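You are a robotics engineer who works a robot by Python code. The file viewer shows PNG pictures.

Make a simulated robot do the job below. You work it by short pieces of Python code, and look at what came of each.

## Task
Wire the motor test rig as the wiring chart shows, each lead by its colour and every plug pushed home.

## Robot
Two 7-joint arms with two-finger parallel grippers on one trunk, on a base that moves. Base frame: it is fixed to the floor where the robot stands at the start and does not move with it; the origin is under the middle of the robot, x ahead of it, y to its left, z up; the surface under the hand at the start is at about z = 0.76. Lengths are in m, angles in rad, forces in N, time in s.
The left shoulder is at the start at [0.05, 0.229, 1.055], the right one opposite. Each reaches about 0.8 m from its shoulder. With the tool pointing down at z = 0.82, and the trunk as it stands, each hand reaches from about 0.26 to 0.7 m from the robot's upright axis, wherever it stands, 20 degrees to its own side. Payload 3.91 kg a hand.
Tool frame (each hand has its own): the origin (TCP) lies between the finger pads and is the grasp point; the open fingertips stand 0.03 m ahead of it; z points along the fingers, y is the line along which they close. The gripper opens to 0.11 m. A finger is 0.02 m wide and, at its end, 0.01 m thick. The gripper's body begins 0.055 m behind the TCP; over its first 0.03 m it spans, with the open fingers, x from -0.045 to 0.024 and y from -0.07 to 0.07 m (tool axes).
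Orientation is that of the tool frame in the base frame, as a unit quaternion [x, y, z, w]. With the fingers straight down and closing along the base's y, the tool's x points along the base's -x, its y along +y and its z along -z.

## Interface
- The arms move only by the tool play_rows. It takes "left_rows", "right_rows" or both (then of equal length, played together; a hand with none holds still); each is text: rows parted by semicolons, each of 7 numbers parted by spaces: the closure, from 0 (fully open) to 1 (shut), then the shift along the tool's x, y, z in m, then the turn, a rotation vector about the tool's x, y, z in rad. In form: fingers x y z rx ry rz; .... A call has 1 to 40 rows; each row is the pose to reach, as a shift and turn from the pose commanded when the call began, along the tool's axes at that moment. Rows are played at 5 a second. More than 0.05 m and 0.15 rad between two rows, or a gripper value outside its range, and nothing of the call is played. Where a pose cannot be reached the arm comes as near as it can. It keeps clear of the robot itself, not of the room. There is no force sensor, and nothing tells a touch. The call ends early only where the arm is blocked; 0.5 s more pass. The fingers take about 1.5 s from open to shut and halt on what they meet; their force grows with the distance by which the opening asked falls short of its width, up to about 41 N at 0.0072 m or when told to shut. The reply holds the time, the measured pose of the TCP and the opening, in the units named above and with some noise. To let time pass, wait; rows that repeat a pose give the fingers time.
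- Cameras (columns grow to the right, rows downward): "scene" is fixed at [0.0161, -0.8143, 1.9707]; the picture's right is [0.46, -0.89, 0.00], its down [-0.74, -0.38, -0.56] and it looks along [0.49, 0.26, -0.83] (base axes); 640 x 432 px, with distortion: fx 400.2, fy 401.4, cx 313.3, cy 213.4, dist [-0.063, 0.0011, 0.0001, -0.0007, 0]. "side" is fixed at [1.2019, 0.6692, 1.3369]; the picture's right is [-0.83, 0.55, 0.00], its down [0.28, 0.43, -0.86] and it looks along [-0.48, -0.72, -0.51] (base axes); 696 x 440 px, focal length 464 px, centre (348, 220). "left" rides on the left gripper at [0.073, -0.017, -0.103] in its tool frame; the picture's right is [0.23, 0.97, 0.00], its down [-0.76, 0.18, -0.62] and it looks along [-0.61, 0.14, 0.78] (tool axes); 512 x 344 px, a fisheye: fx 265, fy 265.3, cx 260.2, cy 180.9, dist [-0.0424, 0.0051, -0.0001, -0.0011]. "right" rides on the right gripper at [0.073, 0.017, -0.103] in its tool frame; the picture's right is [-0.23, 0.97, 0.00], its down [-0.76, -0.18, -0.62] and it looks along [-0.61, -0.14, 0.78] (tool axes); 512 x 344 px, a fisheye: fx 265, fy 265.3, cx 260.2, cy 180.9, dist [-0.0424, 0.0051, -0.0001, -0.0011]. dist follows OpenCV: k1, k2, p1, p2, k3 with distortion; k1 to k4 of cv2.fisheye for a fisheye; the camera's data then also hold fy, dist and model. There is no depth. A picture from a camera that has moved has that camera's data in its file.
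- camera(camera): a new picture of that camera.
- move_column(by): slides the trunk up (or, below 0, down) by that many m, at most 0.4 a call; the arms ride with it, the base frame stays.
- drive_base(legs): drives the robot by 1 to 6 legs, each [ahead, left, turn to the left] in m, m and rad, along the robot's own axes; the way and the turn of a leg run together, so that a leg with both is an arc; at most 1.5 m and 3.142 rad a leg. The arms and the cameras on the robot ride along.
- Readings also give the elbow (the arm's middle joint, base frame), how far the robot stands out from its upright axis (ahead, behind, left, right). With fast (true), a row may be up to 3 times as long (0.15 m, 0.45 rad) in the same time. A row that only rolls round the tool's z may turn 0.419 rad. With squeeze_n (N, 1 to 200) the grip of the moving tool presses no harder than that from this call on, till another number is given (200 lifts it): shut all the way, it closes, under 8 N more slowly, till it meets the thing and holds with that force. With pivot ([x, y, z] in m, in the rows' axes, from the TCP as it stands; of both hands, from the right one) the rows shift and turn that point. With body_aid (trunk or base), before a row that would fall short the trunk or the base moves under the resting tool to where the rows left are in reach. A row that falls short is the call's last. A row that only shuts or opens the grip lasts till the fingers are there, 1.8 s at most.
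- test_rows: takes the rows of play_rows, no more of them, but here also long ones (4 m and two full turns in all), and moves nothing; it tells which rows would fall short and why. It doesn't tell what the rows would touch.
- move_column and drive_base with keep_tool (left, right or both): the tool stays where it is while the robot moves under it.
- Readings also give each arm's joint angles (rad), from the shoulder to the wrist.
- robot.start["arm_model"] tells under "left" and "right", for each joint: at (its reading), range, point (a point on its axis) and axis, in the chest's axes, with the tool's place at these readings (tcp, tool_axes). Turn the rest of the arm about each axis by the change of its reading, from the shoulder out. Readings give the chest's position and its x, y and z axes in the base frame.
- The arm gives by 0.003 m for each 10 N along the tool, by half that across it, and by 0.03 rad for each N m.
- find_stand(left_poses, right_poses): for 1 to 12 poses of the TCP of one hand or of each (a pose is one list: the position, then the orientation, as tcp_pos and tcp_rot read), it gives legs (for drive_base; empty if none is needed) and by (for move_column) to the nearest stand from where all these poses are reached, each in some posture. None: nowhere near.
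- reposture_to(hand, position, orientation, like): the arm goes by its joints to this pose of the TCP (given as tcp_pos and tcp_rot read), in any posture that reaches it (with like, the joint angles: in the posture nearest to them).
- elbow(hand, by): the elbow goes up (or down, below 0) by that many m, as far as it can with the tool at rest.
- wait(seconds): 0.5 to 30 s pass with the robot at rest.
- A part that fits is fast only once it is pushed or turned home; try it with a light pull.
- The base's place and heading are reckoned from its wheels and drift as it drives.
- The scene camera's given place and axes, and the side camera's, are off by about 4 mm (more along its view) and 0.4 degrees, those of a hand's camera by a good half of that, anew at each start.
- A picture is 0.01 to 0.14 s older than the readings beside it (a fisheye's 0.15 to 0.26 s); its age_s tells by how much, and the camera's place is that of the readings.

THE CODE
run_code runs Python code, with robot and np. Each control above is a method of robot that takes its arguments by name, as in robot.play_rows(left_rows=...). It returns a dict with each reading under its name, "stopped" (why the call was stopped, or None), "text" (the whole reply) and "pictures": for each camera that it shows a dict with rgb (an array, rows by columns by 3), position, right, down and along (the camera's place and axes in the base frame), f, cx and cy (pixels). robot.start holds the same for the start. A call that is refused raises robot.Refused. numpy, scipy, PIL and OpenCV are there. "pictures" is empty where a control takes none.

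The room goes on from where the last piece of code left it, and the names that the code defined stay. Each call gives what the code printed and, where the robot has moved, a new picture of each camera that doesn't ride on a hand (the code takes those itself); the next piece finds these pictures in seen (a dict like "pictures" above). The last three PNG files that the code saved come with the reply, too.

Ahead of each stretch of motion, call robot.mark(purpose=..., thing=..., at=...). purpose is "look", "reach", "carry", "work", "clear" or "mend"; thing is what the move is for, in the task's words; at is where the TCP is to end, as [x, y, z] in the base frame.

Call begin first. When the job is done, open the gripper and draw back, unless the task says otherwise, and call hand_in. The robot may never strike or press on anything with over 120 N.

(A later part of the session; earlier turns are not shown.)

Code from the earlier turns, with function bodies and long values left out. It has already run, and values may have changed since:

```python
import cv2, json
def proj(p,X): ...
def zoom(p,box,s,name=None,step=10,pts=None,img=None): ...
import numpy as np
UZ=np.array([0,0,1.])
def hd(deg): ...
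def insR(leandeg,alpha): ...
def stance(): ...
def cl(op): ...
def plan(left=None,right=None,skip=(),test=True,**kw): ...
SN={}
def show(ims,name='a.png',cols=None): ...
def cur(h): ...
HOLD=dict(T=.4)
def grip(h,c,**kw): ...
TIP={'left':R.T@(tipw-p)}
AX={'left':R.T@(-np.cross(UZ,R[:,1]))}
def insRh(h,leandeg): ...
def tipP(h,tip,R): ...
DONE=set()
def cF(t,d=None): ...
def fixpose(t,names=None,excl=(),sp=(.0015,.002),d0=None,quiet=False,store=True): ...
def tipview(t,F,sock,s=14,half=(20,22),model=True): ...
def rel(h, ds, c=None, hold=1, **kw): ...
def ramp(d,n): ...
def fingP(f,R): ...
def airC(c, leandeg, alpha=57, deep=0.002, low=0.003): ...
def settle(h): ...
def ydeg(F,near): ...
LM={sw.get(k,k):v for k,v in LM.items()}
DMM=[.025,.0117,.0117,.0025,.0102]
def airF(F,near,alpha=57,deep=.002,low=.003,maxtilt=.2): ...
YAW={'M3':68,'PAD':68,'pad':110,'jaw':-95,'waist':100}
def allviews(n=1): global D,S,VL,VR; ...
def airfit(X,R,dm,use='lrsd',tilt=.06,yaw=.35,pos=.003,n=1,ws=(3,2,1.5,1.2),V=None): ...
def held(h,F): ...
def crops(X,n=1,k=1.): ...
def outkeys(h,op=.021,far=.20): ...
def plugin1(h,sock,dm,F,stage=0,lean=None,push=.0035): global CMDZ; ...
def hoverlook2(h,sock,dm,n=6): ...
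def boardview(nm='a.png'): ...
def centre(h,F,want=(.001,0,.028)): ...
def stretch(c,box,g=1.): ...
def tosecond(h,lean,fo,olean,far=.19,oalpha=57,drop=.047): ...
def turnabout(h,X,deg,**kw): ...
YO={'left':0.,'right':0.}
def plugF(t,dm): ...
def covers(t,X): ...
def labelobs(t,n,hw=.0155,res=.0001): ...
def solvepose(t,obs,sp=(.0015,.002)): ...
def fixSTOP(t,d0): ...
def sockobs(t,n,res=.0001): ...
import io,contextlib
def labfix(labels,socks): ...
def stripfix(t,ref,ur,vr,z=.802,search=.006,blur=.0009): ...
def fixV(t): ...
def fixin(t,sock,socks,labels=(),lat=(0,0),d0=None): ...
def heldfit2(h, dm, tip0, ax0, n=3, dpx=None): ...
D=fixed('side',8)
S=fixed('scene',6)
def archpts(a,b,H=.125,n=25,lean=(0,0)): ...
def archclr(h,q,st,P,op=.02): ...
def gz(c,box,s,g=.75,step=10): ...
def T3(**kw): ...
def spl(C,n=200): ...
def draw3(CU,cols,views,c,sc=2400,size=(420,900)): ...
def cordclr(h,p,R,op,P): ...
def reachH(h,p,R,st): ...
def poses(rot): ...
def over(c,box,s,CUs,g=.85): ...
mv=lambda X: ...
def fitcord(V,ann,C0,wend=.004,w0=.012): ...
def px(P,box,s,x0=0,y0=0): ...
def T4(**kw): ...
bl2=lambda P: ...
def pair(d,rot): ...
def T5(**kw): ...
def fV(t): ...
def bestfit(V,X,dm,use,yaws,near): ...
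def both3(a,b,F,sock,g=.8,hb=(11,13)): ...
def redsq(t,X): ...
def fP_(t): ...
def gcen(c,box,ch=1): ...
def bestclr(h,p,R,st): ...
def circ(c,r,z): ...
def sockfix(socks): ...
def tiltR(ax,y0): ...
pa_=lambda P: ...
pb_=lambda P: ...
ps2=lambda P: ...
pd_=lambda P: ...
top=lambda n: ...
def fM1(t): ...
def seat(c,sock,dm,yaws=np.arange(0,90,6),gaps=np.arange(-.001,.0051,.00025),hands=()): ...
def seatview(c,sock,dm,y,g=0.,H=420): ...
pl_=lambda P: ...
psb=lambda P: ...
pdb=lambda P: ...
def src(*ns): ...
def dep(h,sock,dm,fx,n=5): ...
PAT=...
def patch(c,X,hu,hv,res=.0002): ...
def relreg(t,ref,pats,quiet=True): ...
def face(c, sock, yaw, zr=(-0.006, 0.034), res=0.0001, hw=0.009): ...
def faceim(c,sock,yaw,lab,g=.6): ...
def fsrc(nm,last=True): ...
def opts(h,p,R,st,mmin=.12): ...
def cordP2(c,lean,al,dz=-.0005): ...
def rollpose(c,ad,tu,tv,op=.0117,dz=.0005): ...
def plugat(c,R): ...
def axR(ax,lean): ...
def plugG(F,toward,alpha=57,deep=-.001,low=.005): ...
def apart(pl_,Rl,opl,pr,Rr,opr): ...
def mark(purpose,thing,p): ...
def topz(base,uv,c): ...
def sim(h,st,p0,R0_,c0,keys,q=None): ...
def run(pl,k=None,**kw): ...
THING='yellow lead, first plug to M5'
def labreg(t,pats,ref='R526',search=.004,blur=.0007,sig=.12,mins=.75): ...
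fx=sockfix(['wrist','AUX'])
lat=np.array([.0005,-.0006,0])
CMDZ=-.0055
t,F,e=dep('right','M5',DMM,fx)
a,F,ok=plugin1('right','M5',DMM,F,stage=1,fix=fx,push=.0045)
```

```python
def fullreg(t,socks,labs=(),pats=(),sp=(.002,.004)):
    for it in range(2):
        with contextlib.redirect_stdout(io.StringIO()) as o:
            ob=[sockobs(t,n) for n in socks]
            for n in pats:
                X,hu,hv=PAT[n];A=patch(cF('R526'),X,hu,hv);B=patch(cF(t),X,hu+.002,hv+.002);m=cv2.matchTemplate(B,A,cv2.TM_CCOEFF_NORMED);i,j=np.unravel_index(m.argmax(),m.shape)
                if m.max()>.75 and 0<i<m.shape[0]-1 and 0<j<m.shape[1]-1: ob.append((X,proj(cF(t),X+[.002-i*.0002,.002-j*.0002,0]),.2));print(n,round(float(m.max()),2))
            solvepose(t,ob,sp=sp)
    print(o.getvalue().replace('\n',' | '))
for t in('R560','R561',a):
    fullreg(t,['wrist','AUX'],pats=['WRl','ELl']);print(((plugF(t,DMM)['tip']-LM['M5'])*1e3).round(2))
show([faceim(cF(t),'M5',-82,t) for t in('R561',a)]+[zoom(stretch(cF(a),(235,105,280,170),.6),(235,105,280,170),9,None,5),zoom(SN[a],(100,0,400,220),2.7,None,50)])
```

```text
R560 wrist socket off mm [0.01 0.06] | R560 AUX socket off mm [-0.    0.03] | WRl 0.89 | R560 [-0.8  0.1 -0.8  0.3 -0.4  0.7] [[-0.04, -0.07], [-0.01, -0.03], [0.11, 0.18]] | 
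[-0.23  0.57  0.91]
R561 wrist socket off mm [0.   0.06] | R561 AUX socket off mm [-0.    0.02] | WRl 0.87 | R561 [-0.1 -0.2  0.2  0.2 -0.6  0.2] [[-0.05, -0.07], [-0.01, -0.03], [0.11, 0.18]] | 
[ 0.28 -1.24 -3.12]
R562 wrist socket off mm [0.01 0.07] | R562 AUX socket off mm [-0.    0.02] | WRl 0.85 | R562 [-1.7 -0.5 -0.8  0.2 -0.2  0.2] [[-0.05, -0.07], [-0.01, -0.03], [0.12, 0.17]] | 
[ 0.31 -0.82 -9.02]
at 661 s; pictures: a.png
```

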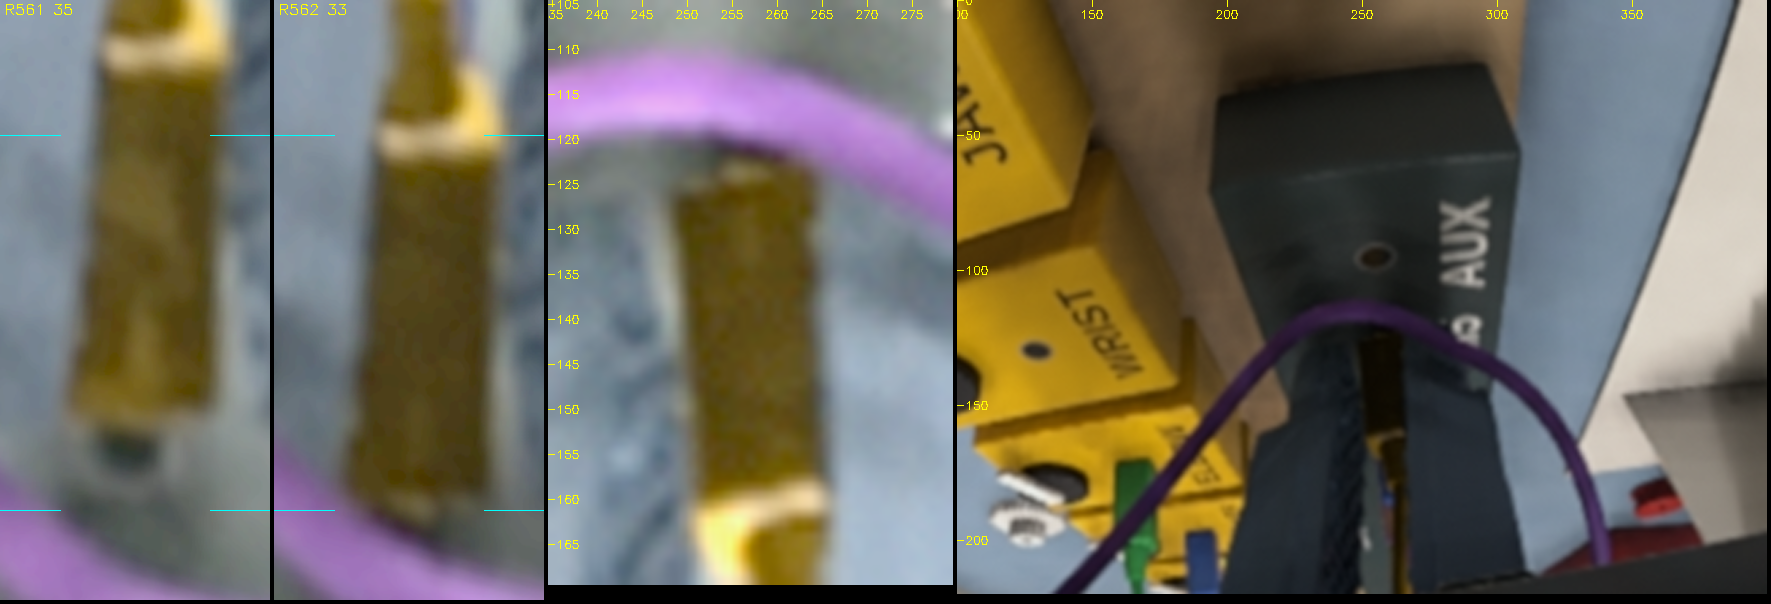

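```python
mark('work',THING,cur('right')[0])
rel('right',ramp([0,.0003,-.003],2),hold=1);CMDZ-=.003
t,F,e=dep('right','M5',DMM,fx);z0=e[2];t1_=t
up=(e[2]-CMDZ)+.0017;rel('right',ramp([0,0,up],4),hold=2);CMDZ+=up
t,F,e=dep('right','M5',DMM,fx)
show([faceim(cF(t_),'M5',-82,t_) for t_ in('R562',t1_,t)])
print('HOLDS' if e[2]-z0<.0006 else 'moved')
```

```text
right moved [ 0.  -0.1  0. ] asked [ 0.   0.3 -3. ] op 0.0108 t 661.6
R563 tip [ 0.39 -0.72 -9.16] cmd -20.1 force ~36 N
right moved [-0.1  0.6  0.3] asked [ 0.   0.  12.6] op 0.0108 t 663.1
R564 tip [ 0.27 -0.98 -9.08] cmd -7.5 force ~-5 N
HOLDS
at 663 s; pictures: scene, side, a.png
```

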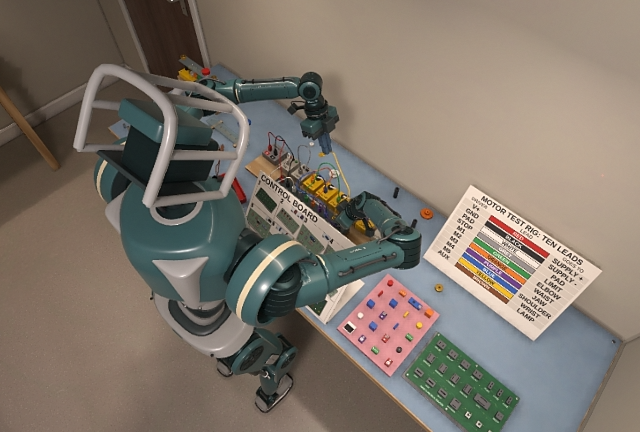

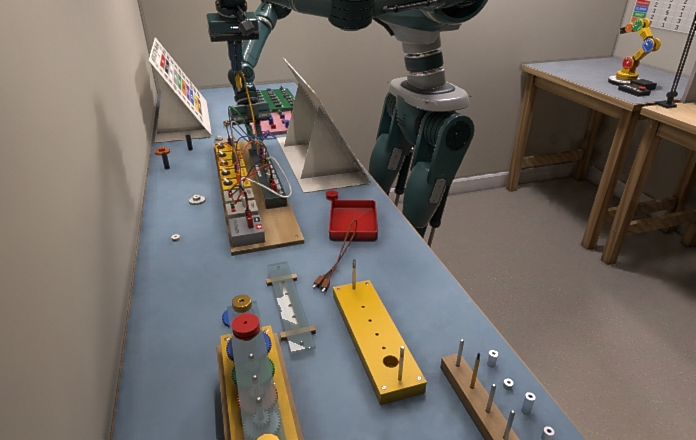

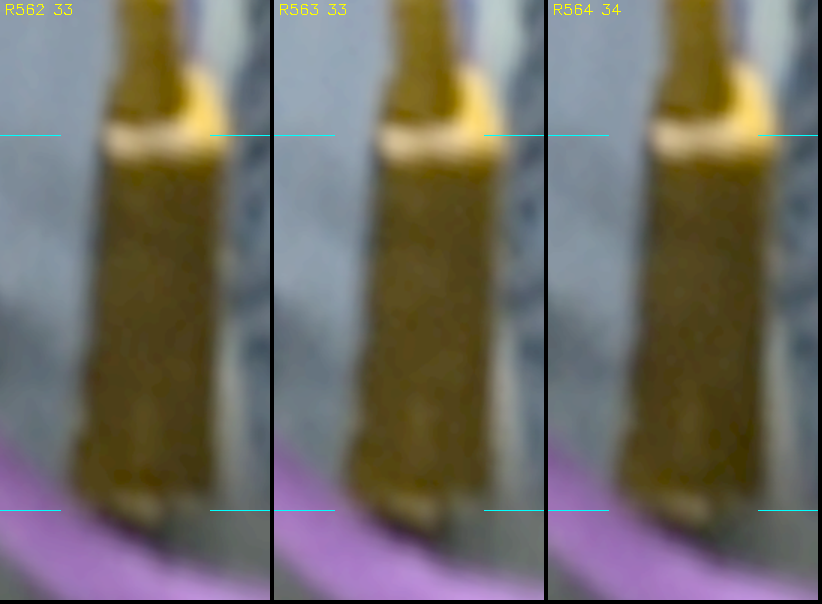

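```python
DONE.add('M5');YAW['M5']=-82
THING='yellow lead'
fo=np.array([.90,-.30,1.052]);Ro=insR(92,35);X=fo-UZ*.046;pa,Ra=airC(X,-88,deep=-.001,low=.005)
kr=outkeys('right',far=.125)+[dict(p=pa+hd(-88)*.06,R=Ra,c=cl(.034),v=.1),HOLD]
kl=[dict(T=1.5),dict(p=fingP(fo,Ro),R=Ro,v=.04,w=.33)]
pl=plan(left=kl,right=kr,test=True,skip=('driver',));assert max(pl[x]['ck']['err'] for x in pl)<.002
mark('reach',THING+', second plug',pa);run(pl);V=crops(X,2,1.3);boardview('b.png')
```

```text
left rows 21 err 0.0001 arm 0.115 sign row 19 hand 0.128 sign row 20 margin 0.55 j6 qend [ 1.16  0.34 -1.12  1.22  1.87 -1.1  -1.01]
right rows 21 err 0.0002 arm 0.047 sign row 2 hand 0.032 mods row 3 margin 0.55 j3 qend [ 1.64  0.67 -1.91  1.41  2.18 -0.93 -1.04]
arms apart 0.087 row 20; tips 0.081..0.269 end 0.081
test: every row is in reach
left off target [ 2.  -2.7 -1. ] mm [0.006  0.0017 0.0008] q [ 1.16  0.33 -1.11  1.21  1.86 -1.12 -1.01] op 0.0021
right off target [ 0.7 -1.9 -0.5] mm [ 0.0089 -0.0013  0.0021] q [ 1.63  0.68 -1.89  1.4   2.18 -0.94 -1.05] op 0.0344
at 668 s; pictures: scene, side, a.png, b.png
```

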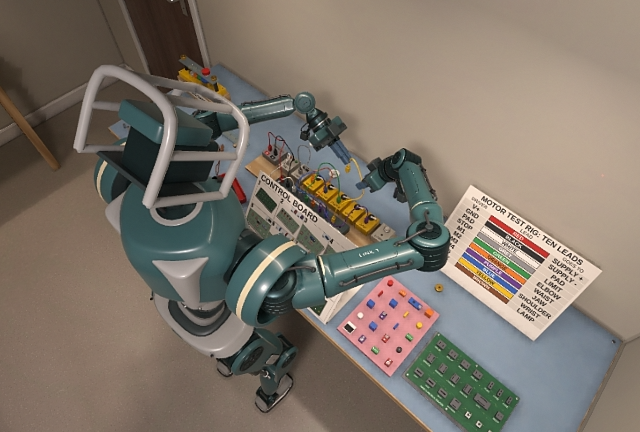

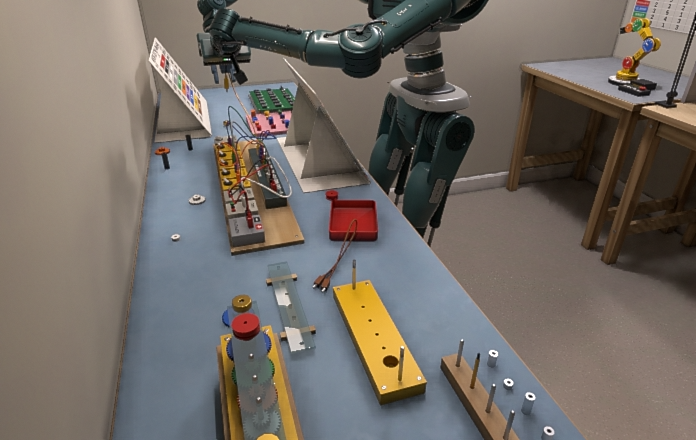

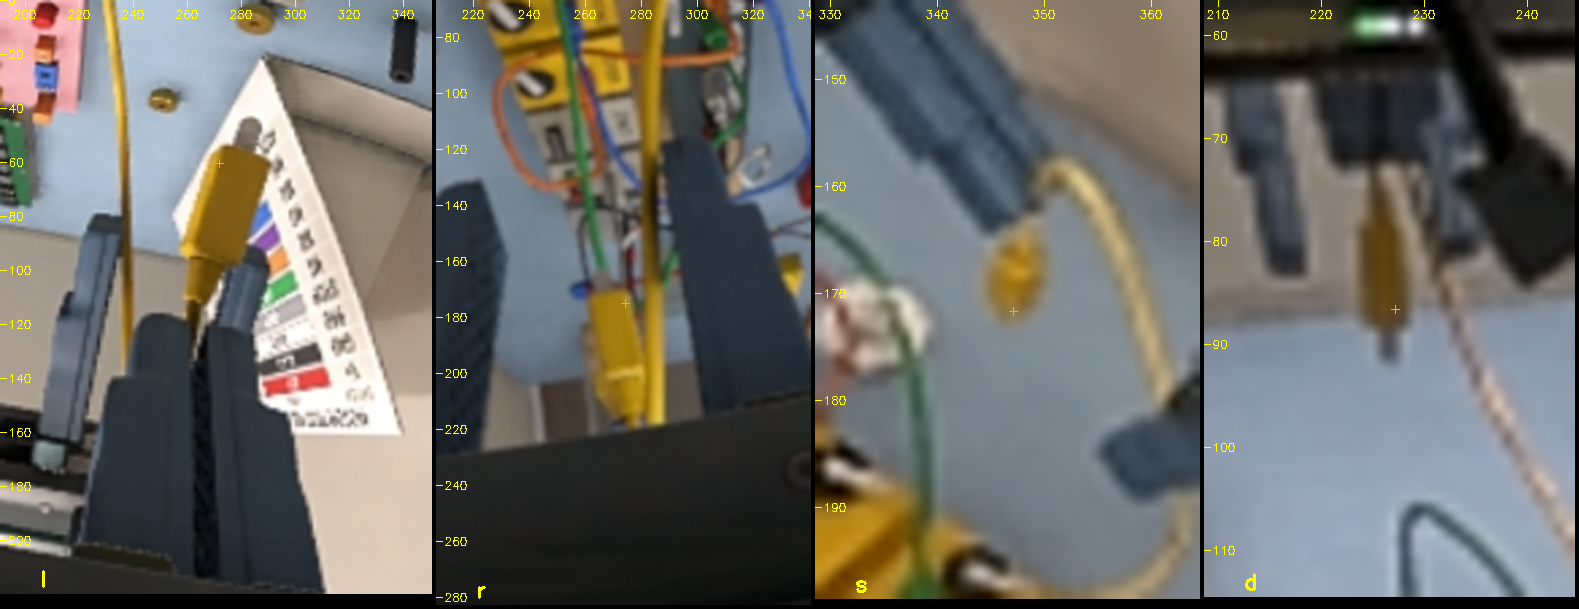

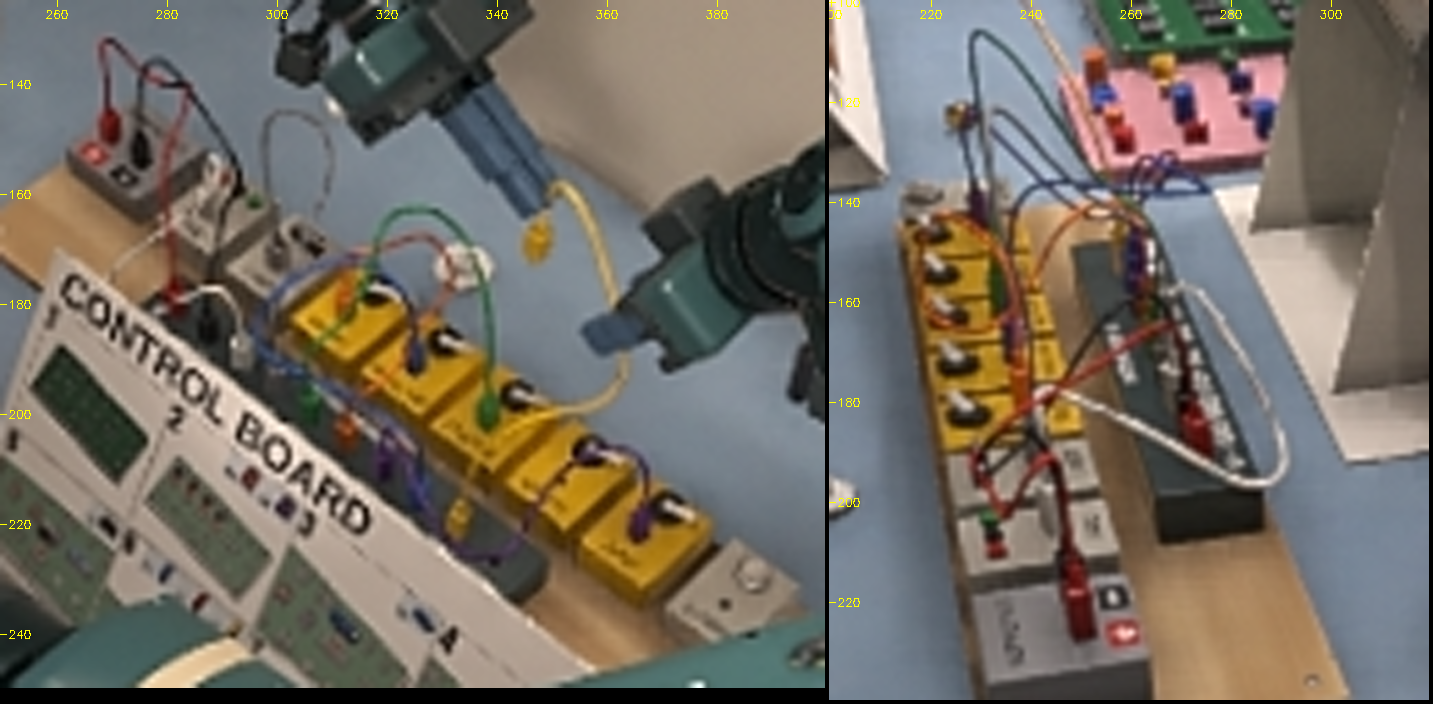

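```python
V=allviews(3)
X=T5(l=(274,76),r=(271,186),s=(347.3,168.5),d=(226.3,83))
F=bestfit(V,X,DMM,'lr',(-130,-115,-100,-85,-70,-55),-90);print(ydeg(F,-90))
ann=dict(s=[(349.5,159),(352,158.5),(356,163),(359,171),(361.5,180),(363.3,190),(361,196.5),(355,199),(345,200.5),(338,205),(334.5,213)],
 l=[(238,130),(237.5,100),(237,70),(235.5,40),(232,10)],r=[(285,215),(284,180),(283.3,140),(283.5,110),(286,75)],d=[(228.5,74),(232,86),(237,98),(243,107),(250,120),(255,133)])
C0=[[.902,-.304,1.058],[.90,-.325,1.065],[.895,-.35,1.04],[.888,-.365,1.0],[.875,-.36,.96],[.86,-.335,.925],[.845,-.315,.885],[.834,-.309,.835]]
CY=fitcord(V,ann,C0,wend=.003,w0=.02);s=np.r_[0,np.cumsum(np.linalg.norm(np.diff(CY,axis=0),axis=1))];print(s[-1])
for a_ in np.arange(0,s[-1],.02): print(round(a_,2),CY[np.searchsorted(s,a_)].round(3),end=' ')
show([over(V['l'],(190,0,320,170),3,{'p':CY}),over(V['s'],(320,145,380,225),7,{'p':CY}),over(V['d'],(210,60,270,160),5.5,{'p':CY}),over(V['r'],(210,0,350,230),2.4,{'p':CY})],'b.png')
```

```text
[ 0.9027 -0.2983  1.0156] [[-0.2, -1.4], [1.7, 2.0], [0.1, 0.3], [-0.7, 0.1]]
-109.1 0.22 17 | -108.6 0.16 16 | -94.2 0.28 26 | -91.8 0.26 26 | -69.5 0.23 15 | -69.0 0.21 14 | 
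c [ 0.9031 -0.2996  1.0162] tip [ 0.9053 -0.2978  0.9936] ax [ 0.096  0.079 -0.992] y [-0.034 -0.996 -0.082] sd [0.06 0.21 0.1 ] [0.017 0.006 0.013] dm [25.  11.7 11.7  2.5 10.2] rms 0.27 n 26
{'l': 13, 'r': 13}
-91.93192038611086
cost 7.2
0.32565631459396727
0.0 [ 0.902 -0.302  1.059] 0.02 [ 0.902 -0.313  1.075] 0.04 [ 0.899 -0.331  1.069] 0.06 [ 0.896 -0.348  1.055] 0.08 [ 0.893 -0.361  1.041] 0.1 [ 0.89  -0.371  1.024] 0.12 [ 0.887 -0.379  1.006] 0.14 [ 0.883 -0.382  0.987] 0.16 [ 0.878 -0.379  0.969] 0.18 [ 0.871 -0.368  0.954] 0.2 [ 0.865 -0.352  0.942] 0.22 [ 0.859 -0.338  0.93 ] 0.24 [ 0.853 -0.326  0.915] 0.26 [ 0.847 -0.318  0.898] 0.28 [ 0.842 -0.314  0.879] 0.3 [ 0.838 -0.311  0.86 ] 0.32 [ 0.835 -0.31   0.839]
at 668 s; pictures: a.png, b.png
```

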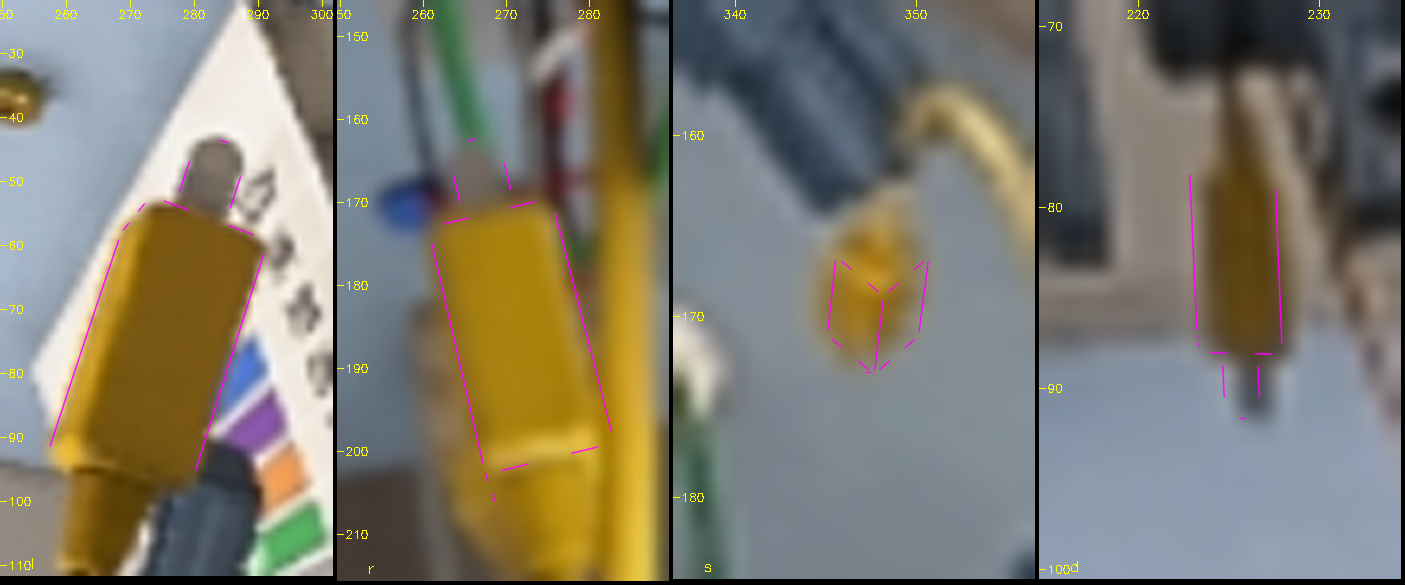

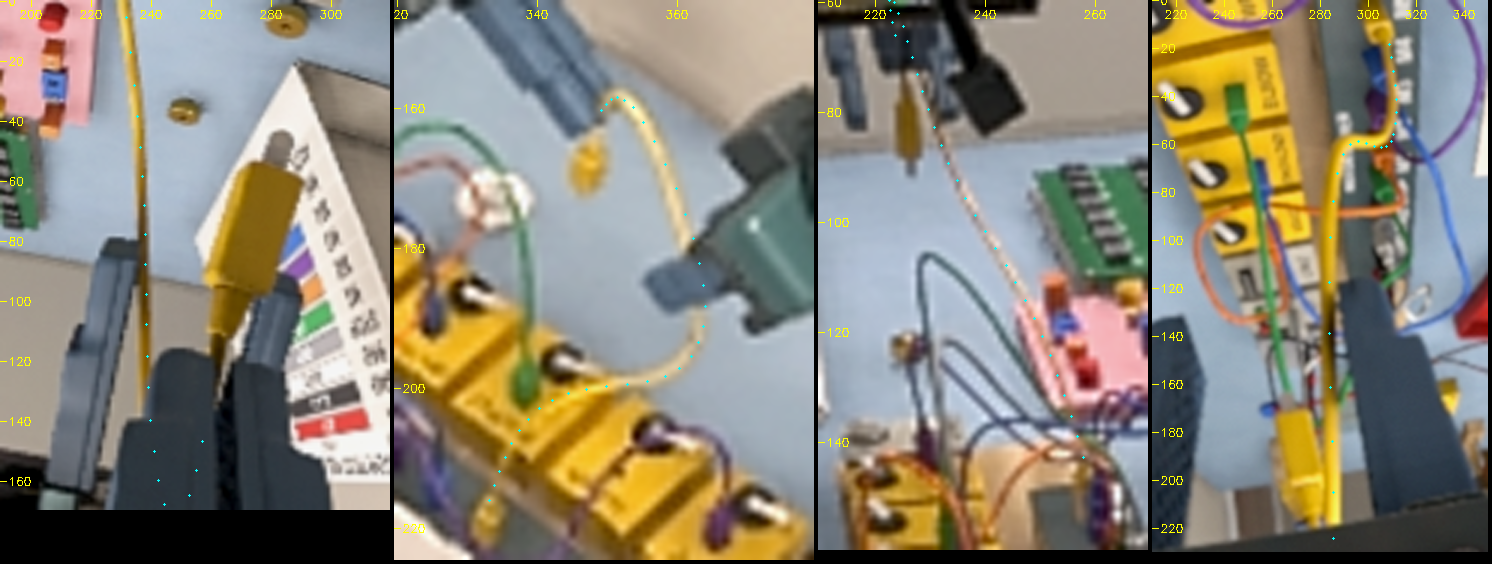

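```python
for ld in(-47,-55,-62):
  for al in(57,62):
    Fq=dict(F);Fq['R']=tiltR(F['ax'],ld);pa,Ra,_=airF(Fq,ld,alpha=al,deep=-.002,low=.006)
    print(ld,al,'apart',apart(*cur('left'),.002,pa,Ra,.026),'cord',round(cordclr('right',pa,Ra,.026,CY[12:]),4),bestclr('right',pa,Ra,stance()),opts('right',pa,Ra,stance()))
ld=-52;Fq=dict(F);Fq['R']=tiltR(F['ax'],ld);pa,Ra,_=airF(Fq,ld,alpha=59,deep=-.002,low=.006)
p,R=cur('right')
kr=[dict(p=p+[.004,-.04,.004],v=.08),dict(p=pa+[.04,-.075,.0],R=insR(-66,58),v=.09,w=.5,c=cl(.028)),dict(p=pa+hd(ld)*.03+[.006,.004,0],R=Ra,v=.08,w=.5),dict(p=pa,v=.045),HOLD]
pl=plan(right=kr,test=True)
for p_,R_,c_ in pl['right']['tl']:
    Q=(CY-p_)@R_;m=(np.abs(Q[:,0])<.012)&(Q[:,2]<.032)&(Q[:,2]>-.055)
    print(round(cordclr('right',p_,R_,.11*(1-c_),CY[12:]),3),(Q[m,1].min()*1e3).round() if m.any() else '-',end=' | ')
```

```text
-47 57 apart 0.016 cord -0.0016 (0.126, -2.1, 0.126) (0.126, 0.27, [1.66, 0.19, -2.1, 0.76, 2.59, -1.42, -1.86])
-47 62 apart 0.012 cord -0.0039 (0.137, -2.26, 0.137) (0.137, 0.2, [1.75, 0.16, -2.26, 0.85, 2.67, -1.33, -1.86])
-55 57 apart 0.018 cord -0.0046 (0.138, -2.21, 0.138) (0.138, 0.16, [1.73, 0.23, -2.21, 0.9, 2.7, -1.27, -1.77])
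-55 62 apart 0.015 cord -0.0067 (0.148, -2.19, 0.148) (0.148, 0.27, [1.75, 0.23, -2.19, 0.96, 2.59, -1.24, -1.69])
-62 57 apart 0.019 cord -0.0079 (0.15, -2.23, 0.149) (0.15, 0.15, [1.76, 0.28, -2.23, 1.01, 2.71, -1.16, -1.66])
-62 62 apart 0.017 cord -0.0072 (0.158, -2.04, 0.152) (0.158, 0.45, [1.7, 0.32, -2.04, 1.05, 2.41, -1.19, -1.49])
right rows 19 err 0.0002 arm 0.114 wall row 10 hand 0.122 wall row 8 margin 0.53 j6 qend [ 1.57  0.28 -1.8   0.88  2.27 -1.41 -1.65]
arms apart 0.017 row 16; tips 0.035..0.108 end 0.035
test: every row is in reach
0.001 11.0 | -0.001 13.0 | 0.0 16.0 | 0.01 - | 0.011 - | 0.013 - | 0.02 - | 0.026 - | 0.023 51.0 | 0.017 48.0 | 0.015 47.0 | 0.01 42.0 | 0.005 35.0 | -0.001 27.0 | -0.004 21.0 | -0.005 19.0 | -0.005 19.0 | -0.005 19.0 | -0.005 19.0 |
at 668 s; pictures: scene, side
```

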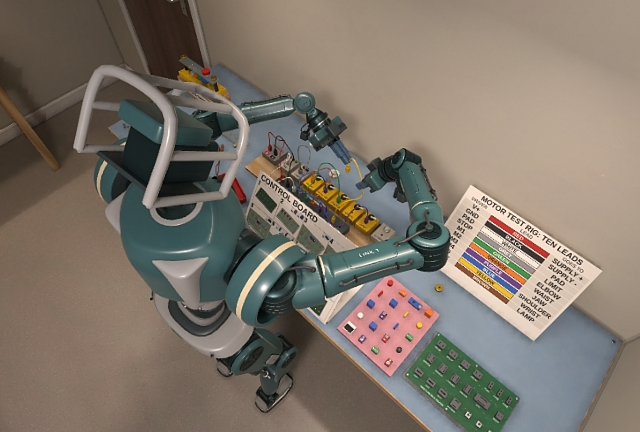

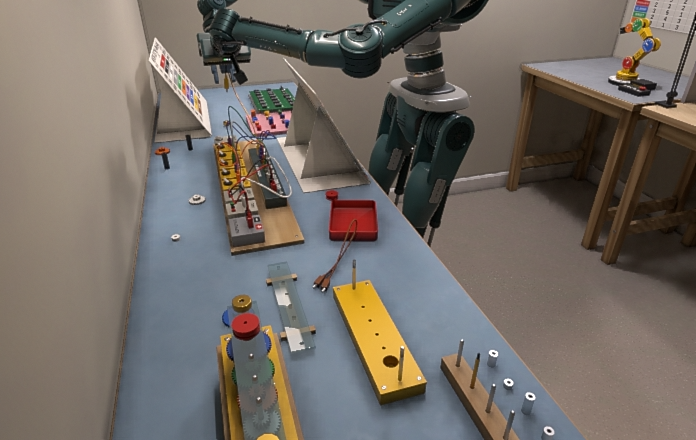

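```python
ld=-50;Fq=dict(F);Fq['R']=tiltR(F['ax'],ld);pa,Ra,_=airF(Fq,ld,alpha=57,deep=-.002,low=.005)
kr=[dict(p=p+[.002,-.04,.004],v=.08),dict(p=pa+[.04,-.075,.0],R=insR(-66,57),v=.09,w=.5,c=cl(.028)),dict(p=pa+hd(ld)*.03+[.006,.004,0],R=Ra,v=.08,w=.5),dict(p=pa,v=.04,c=cl(.026)),HOLD]
pl=plan(right=kr,test=False);assert pl['right']['ck']['err']<.002
mark('reach',THING+', second plug',pa);run(pl)
V=allviews(3)
F2=bestfit(V,F['c'],DMM,'lr',(-135,-120,-105,-90,-75,-60),-92);held('right',F2);print(ydeg(F2,-92),(Ra.T@(F['c']-pa)).round(4))
show([over(V['l'],(190,10,360,180),3.6,{}),over(V['r'],(170,20,400,230),3,{}),zoom(S,(320,140,390,225),7,None,20)],'b.png')
```

```text
right rows 19 err 0.0001 arm 0.106 wall row 10 hand 0.119 wall row 8 margin 0.47 j6 qend [ 1.55  0.26 -1.79  0.82  2.29 -1.46 -1.71]
arms apart 0.018 row 16; tips 0.036..0.108 end 0.036
right off target [-3.3  1.1  1.3] mm [-0.0011  0.0006 -0.0008] q [ 1.56  0.27 -1.8   0.84  2.3  -1.45 -1.7 ] op 0.0261
-128.4 0.2 22 | -128.0 0.2 22 | -119.3 0.27 23 | -117.7 0.27 23 | -63.6 0.26 22 | -54.3 0.3 22 | 
c [ 0.9021 -0.2985  1.0168] tip [ 0.9042 -0.2974  0.9942] ax [ 0.09   0.053 -0.995] y [-0.641 -0.761 -0.099] sd [0.09 0.14 0.08] [0.008 0.014 0.014] dm [25.  11.7 11.7  2.5 10.2] rms 0.27 n 26
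{'l': 12, 'r': 14}
right TIP [ 0.0148 -0.0042  0.0457] AX [ 0.556 -0.104  0.825] centre [ 0.0022 -0.0018  0.027 ]
-130.0871062922845 [0.0006 0.     0.0272]
at 671 s; pictures: scene, side, a.png, b.png
```

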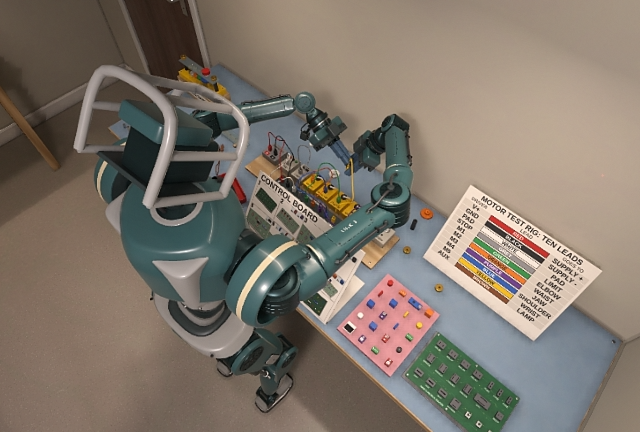

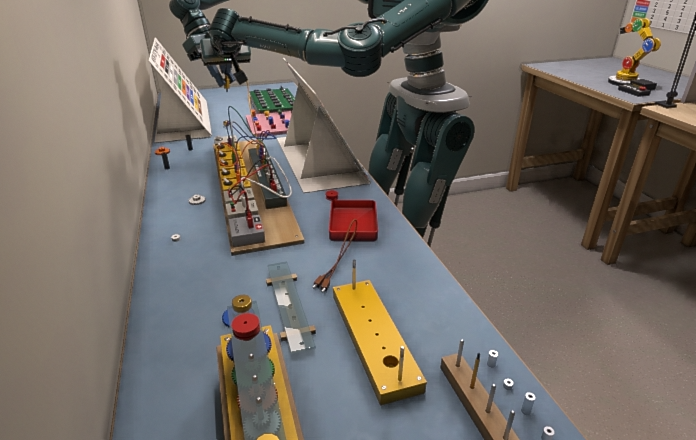

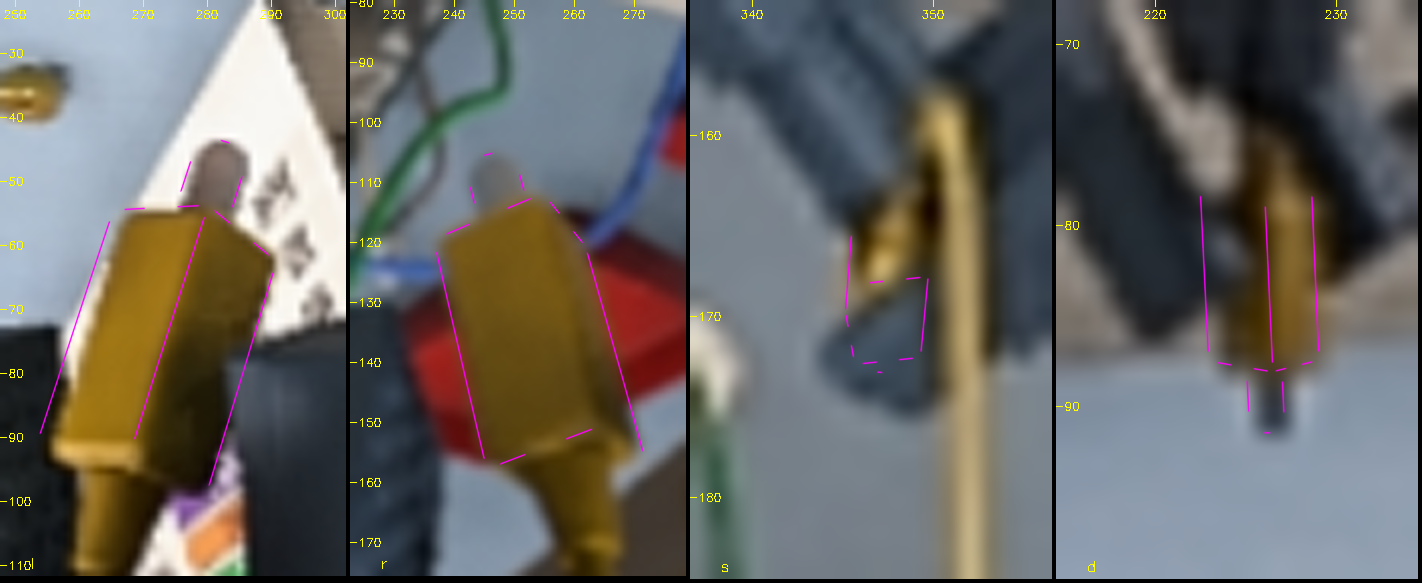

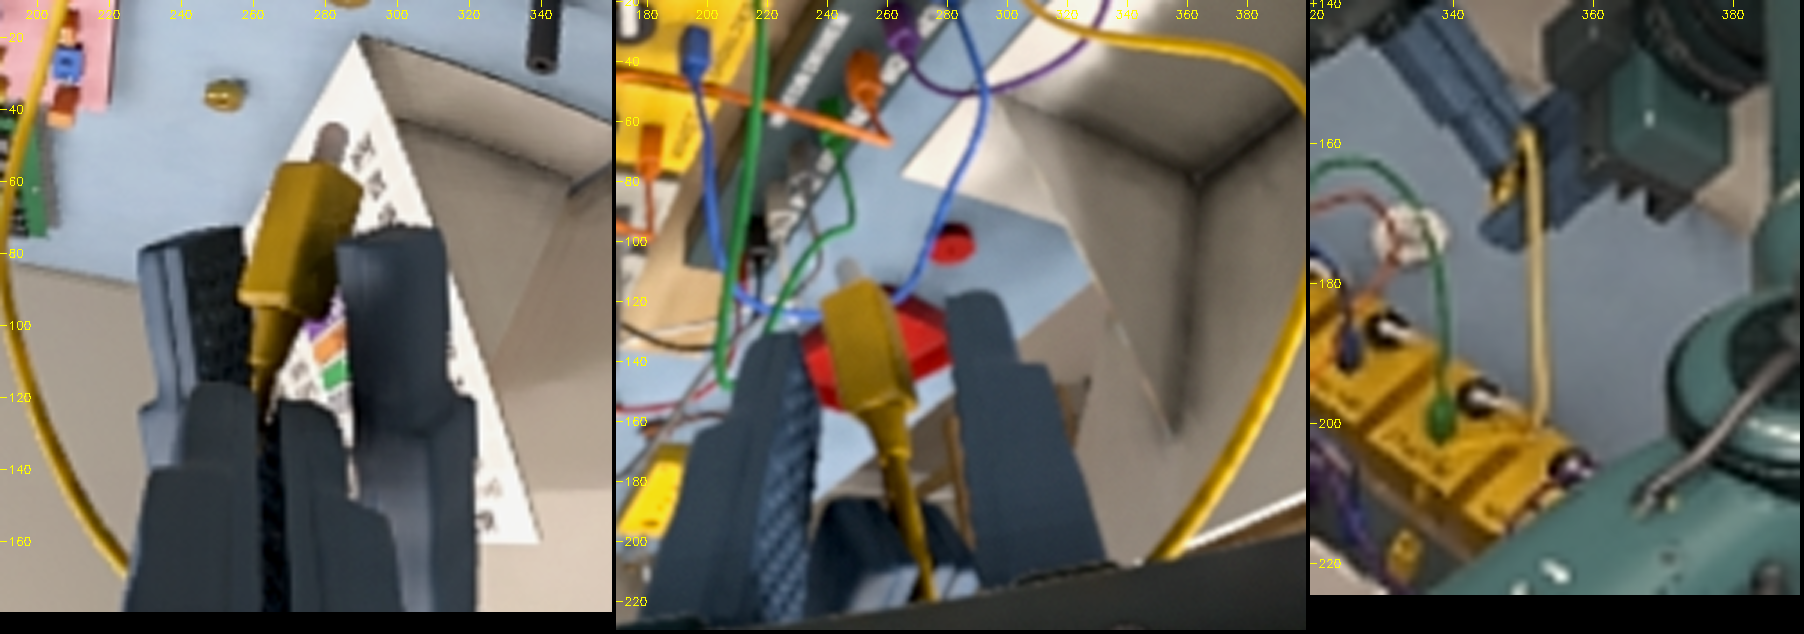

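```python
centre('right',F2,want=(.0005,0,.027))
r=grip('right',1.0);YO['right']=0
t_=AX['right'].copy();t_[1]=0;t_/=np.linalg.norm(t_);TIP['right']=np.array([.0005,0,.027])+t_*.0227;AX['right']=t_
V=allviews(4);F0=plugF(VR,DMM)
F=airfit(F0['c'],F0['R'],DMM,'lr',V=V,tilt=.04,yaw=.02,pos=.002,ws=(3,2,1.5,1.2));held('right',F)
```

```text
shift [ 2.3  0.1 -0.9]
right moved [ 3.7 -1.4 -0.8] asked [ 2.3  0.1 -0.9] op 0.0208 t 672.1
right opening 0.0107 t 672.9
c [ 0.9036 -0.2999  1.0161] tip [ 0.9035 -0.3001  0.9934] ax [-0.005 -0.009 -1.   ] y [-0.624  0.782 -0.004] sd [0.09 0.17 0.08] [0.012 0.009 0.017] dm [25.  11.7 11.7  2.5 10.2] rms 0.24 n 19
{'l': 10, 'r': 9}
right TIP [ 0.0133 -0.0003  0.0466] AX [0.548 0.008 0.836] centre [ 0.0008 -0.0005  0.0276]
at 673 s; pictures: scene, side, a.png
```

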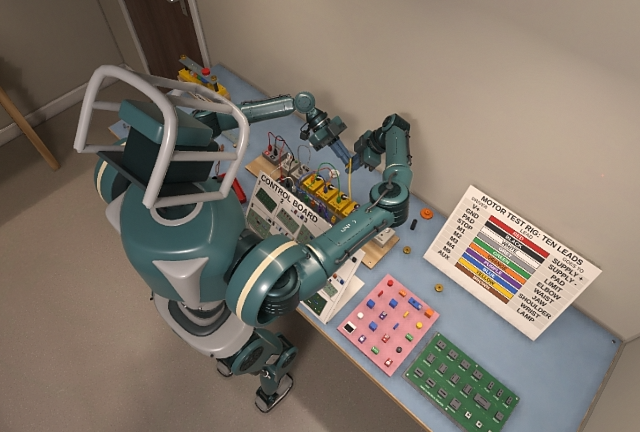

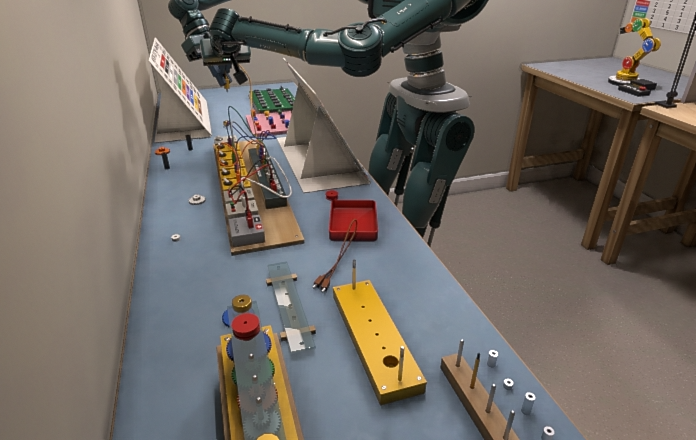

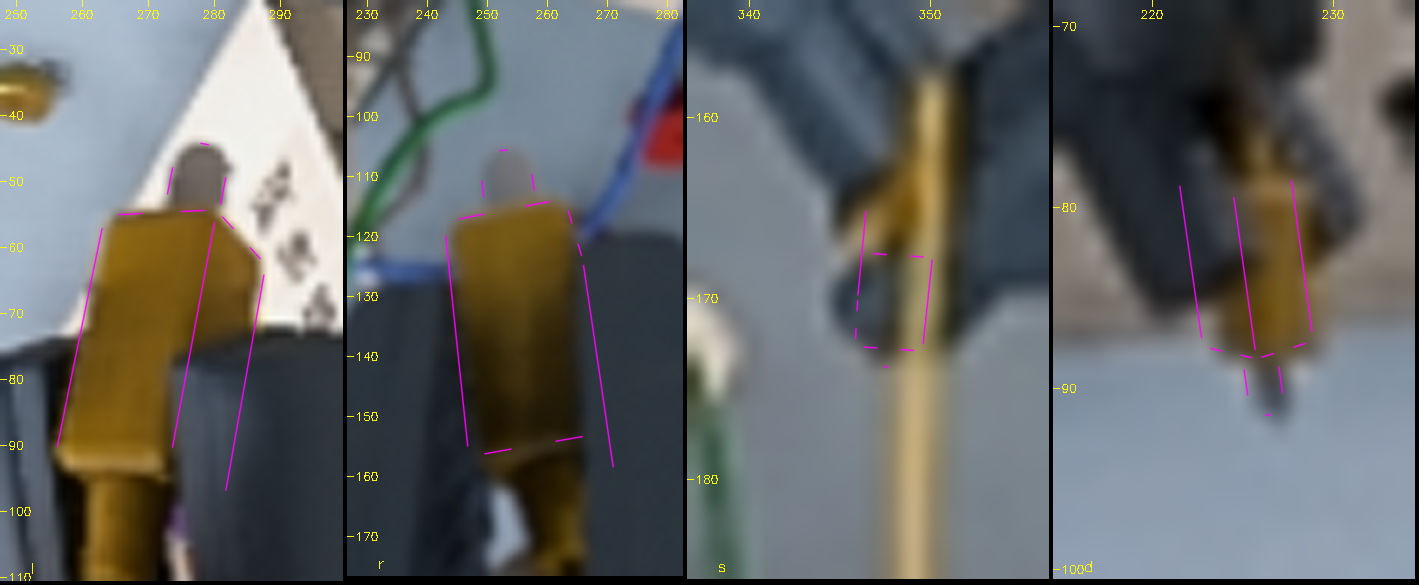

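```python
settle('right');THING='yellow lead, second plug to WRIST'
LEAN=-92;Ri=insRh('right',LEAN);s_=LM['wrist']
pL,RL0=cur('left');Ro=insR(90,72);fW=np.array([.875,-.245,1.05])
kl=[dict(c=cl(.02),T=.5),dict(T=.2),dict(p=pL+[0,.035,.012],v=.08),dict(p=fingP(fW+[0,0,.02],Ro),R=Ro,v=.08,w=.4),dict(p=fingP(fW,Ro),v=.03)]
kr=[dict(T=1.1),dict(p=tipP('right',s_+[0,.005,.12],insRh('right',-78)),R=insRh('right',-78),v=.08,w=.5),dict(p=tipP('right',s_+[0,.008,.055],Ri),R=Ri,v=.08,w=.45),HOLD]
pl=plan(left=kl,right=kr,test=True,skip=('knobs',));assert max(pl[x]['ck']['err'] for x in pl)<.002
mark('carry',THING,tipP('right',s_+UZ*.0065,Ri));run(pl)
V=allviews(3)
show([zoom(S,(280,140,420,260),5,None,20),zoom(D,(200,60,320,190),4.6,None,20),zoom(SN[VL],(130,0,400,200),2.6,None,20),zoom(SN[VR],(100,0,450,230),2.2,None,50)],'a.png',2)
```

```text
left rows 21 err 0.0002 arm 0.114 sign row 0 hand 0.130 sign row 0 margin 0.55 j6 qend [ 1.46  0.31 -1.39  1.31  1.63 -1.44 -0.69]
right rows 21 err 0.0001 arm 0.093 sign row 17 hand 0.088 mods row 17 margin 0.55 j6 qend [ 1.39  0.49 -1.95  1.18  2.18 -0.72 -1.1 ]
arms apart 0.019 row 3; tips 0.035..0.204 end 0.193
test: every row is in reach
left off target [-2.1  0.  -0. ] mm [-0.0067  0.0015  0.0004] q [ 1.46  0.32 -1.38  1.31  1.63 -1.44 -0.68] op 0.0195
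right off target [-0.6  0.9 -0.9] mm [-0.0011  0.0028  0.0044] q [ 1.39  0.48 -1.95  1.18  2.18 -0.72 -1.1 ] op 0.0107
at 677 s; pictures: scene, side, a.png
```

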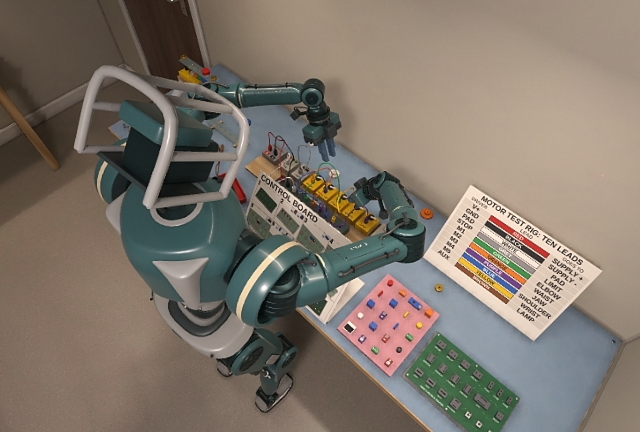

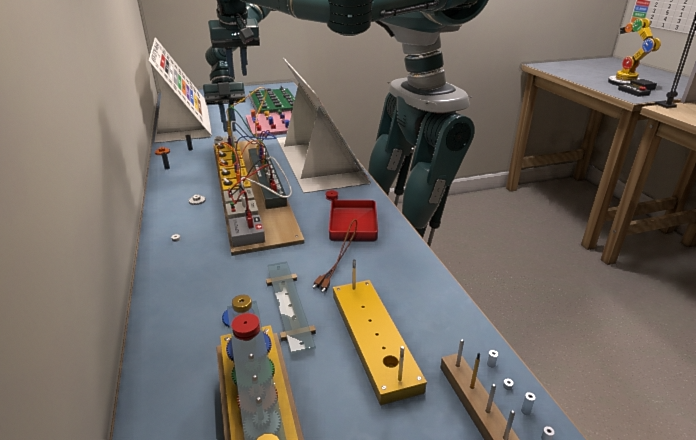

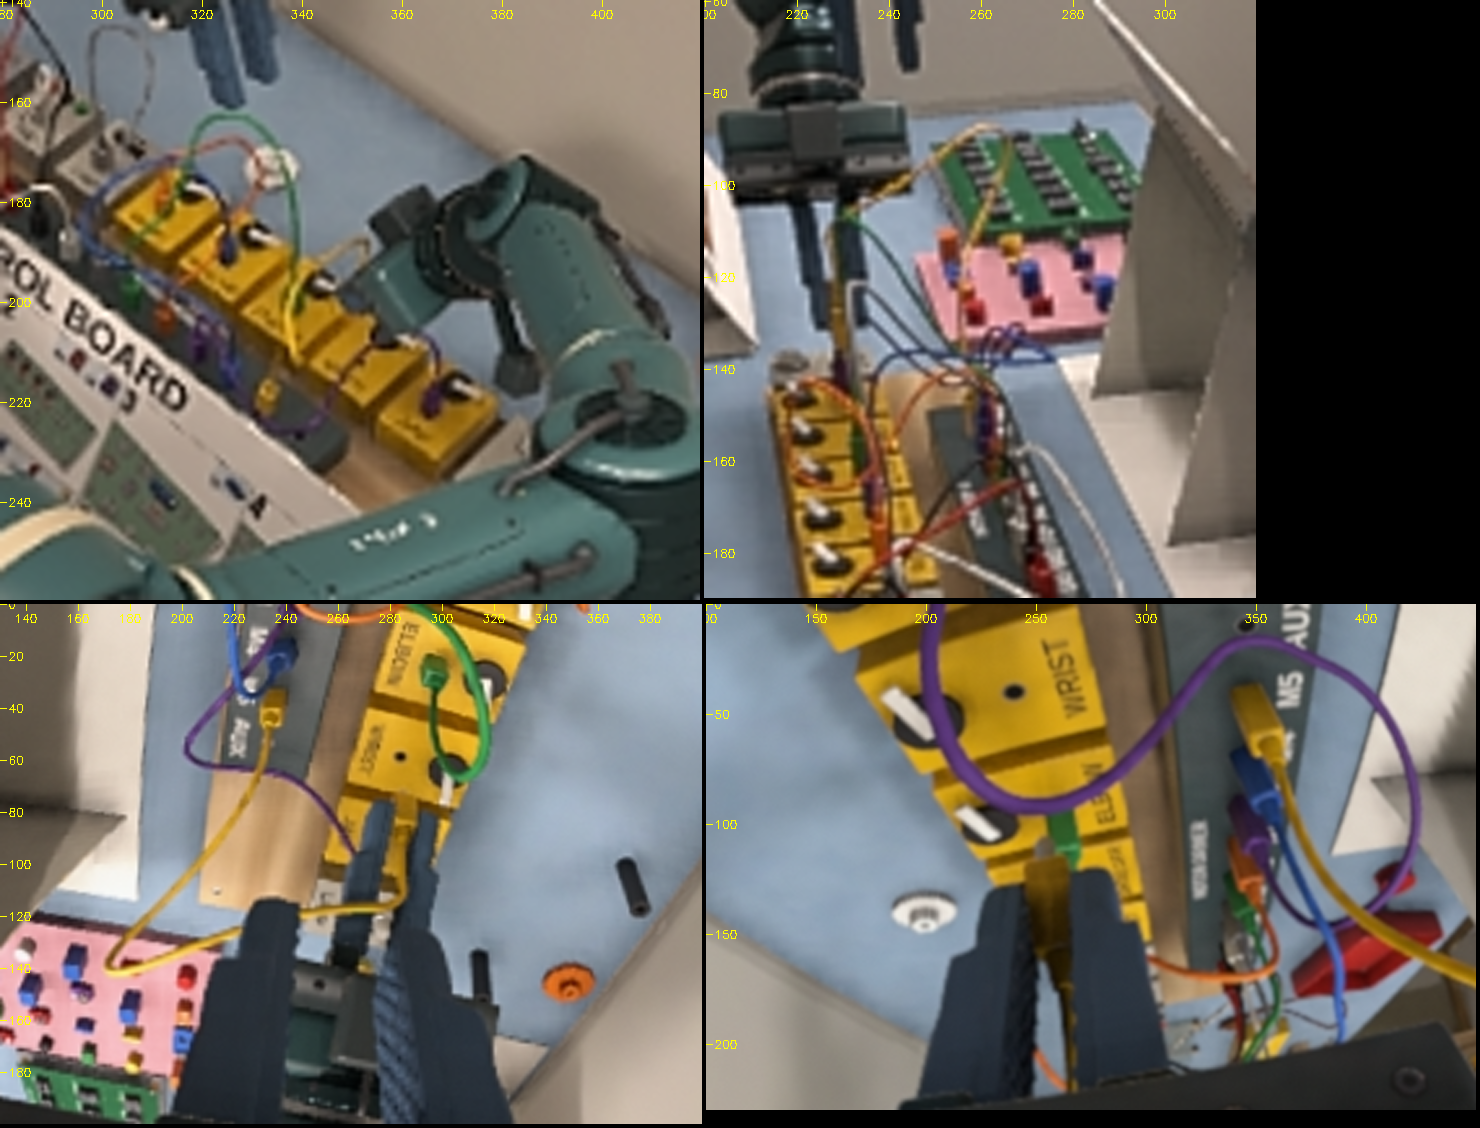

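```python
fixpose(VR);dp=SN[VR]['dp'];print(dp*1e3)
kr=[dict(p=tipP('right',s_+UZ*.024-dp[:3]+[0,.002,0],Ri),v=.07),dict(p=tipP('right',s_+UZ*.005-dp[:3],Ri),v=.035),HOLD]
pl=plan(right=kr,test=False,skip=('knobs','mods'));assert pl['right']['ck']['err']<.002;run(pl)
a,b,F=hoverlook2('right','wrist',DMM)
```

```text
R569 fix [-0.4  0.2 -0.1  0.   0.2 -0.2] {'wrist': 0.01, 'AUX': 0.01}
[-0.4323  0.1527 -0.0748  0.0072  0.2242 -0.1934]
right rows 10 err 0.0002 arm 0.058 sign row 7 hand 0.050 driver row 7 margin 0.62 j3 qend [ 1.27  0.44 -1.91  1.04  2.21 -0.72 -1.23]
arms apart 0.125 row 0; tips 0.195..0.242 end 0.242
right off target [1.  0.6 0.6] mm [ 0.0002 -0.0009 -0.0005] q [ 1.28  0.44 -1.92  1.04  2.22 -0.71 -1.23] op 0.0107
R570 fix [-0.5 -0.1  0.2 -0.   0.1  0. ] {'AUX': 0.0}
R570 socket seen - marked px [-0.99  0.65] pk 82 at [253.  98.]
L570 fix [-0.3  0.7 -0.3  0.4  0.2 -0. ] {}
L570 socket seen - marked px [-0.28 -1.25] pk 68 at [284.  59.]
tip-socket mm [0.8  0.35 5.84] ax [-0.002 -0.001 -1.   ] arm clr [0.171, 0.06]
at 680 s; pictures: scene, side, a.png, b.png
```

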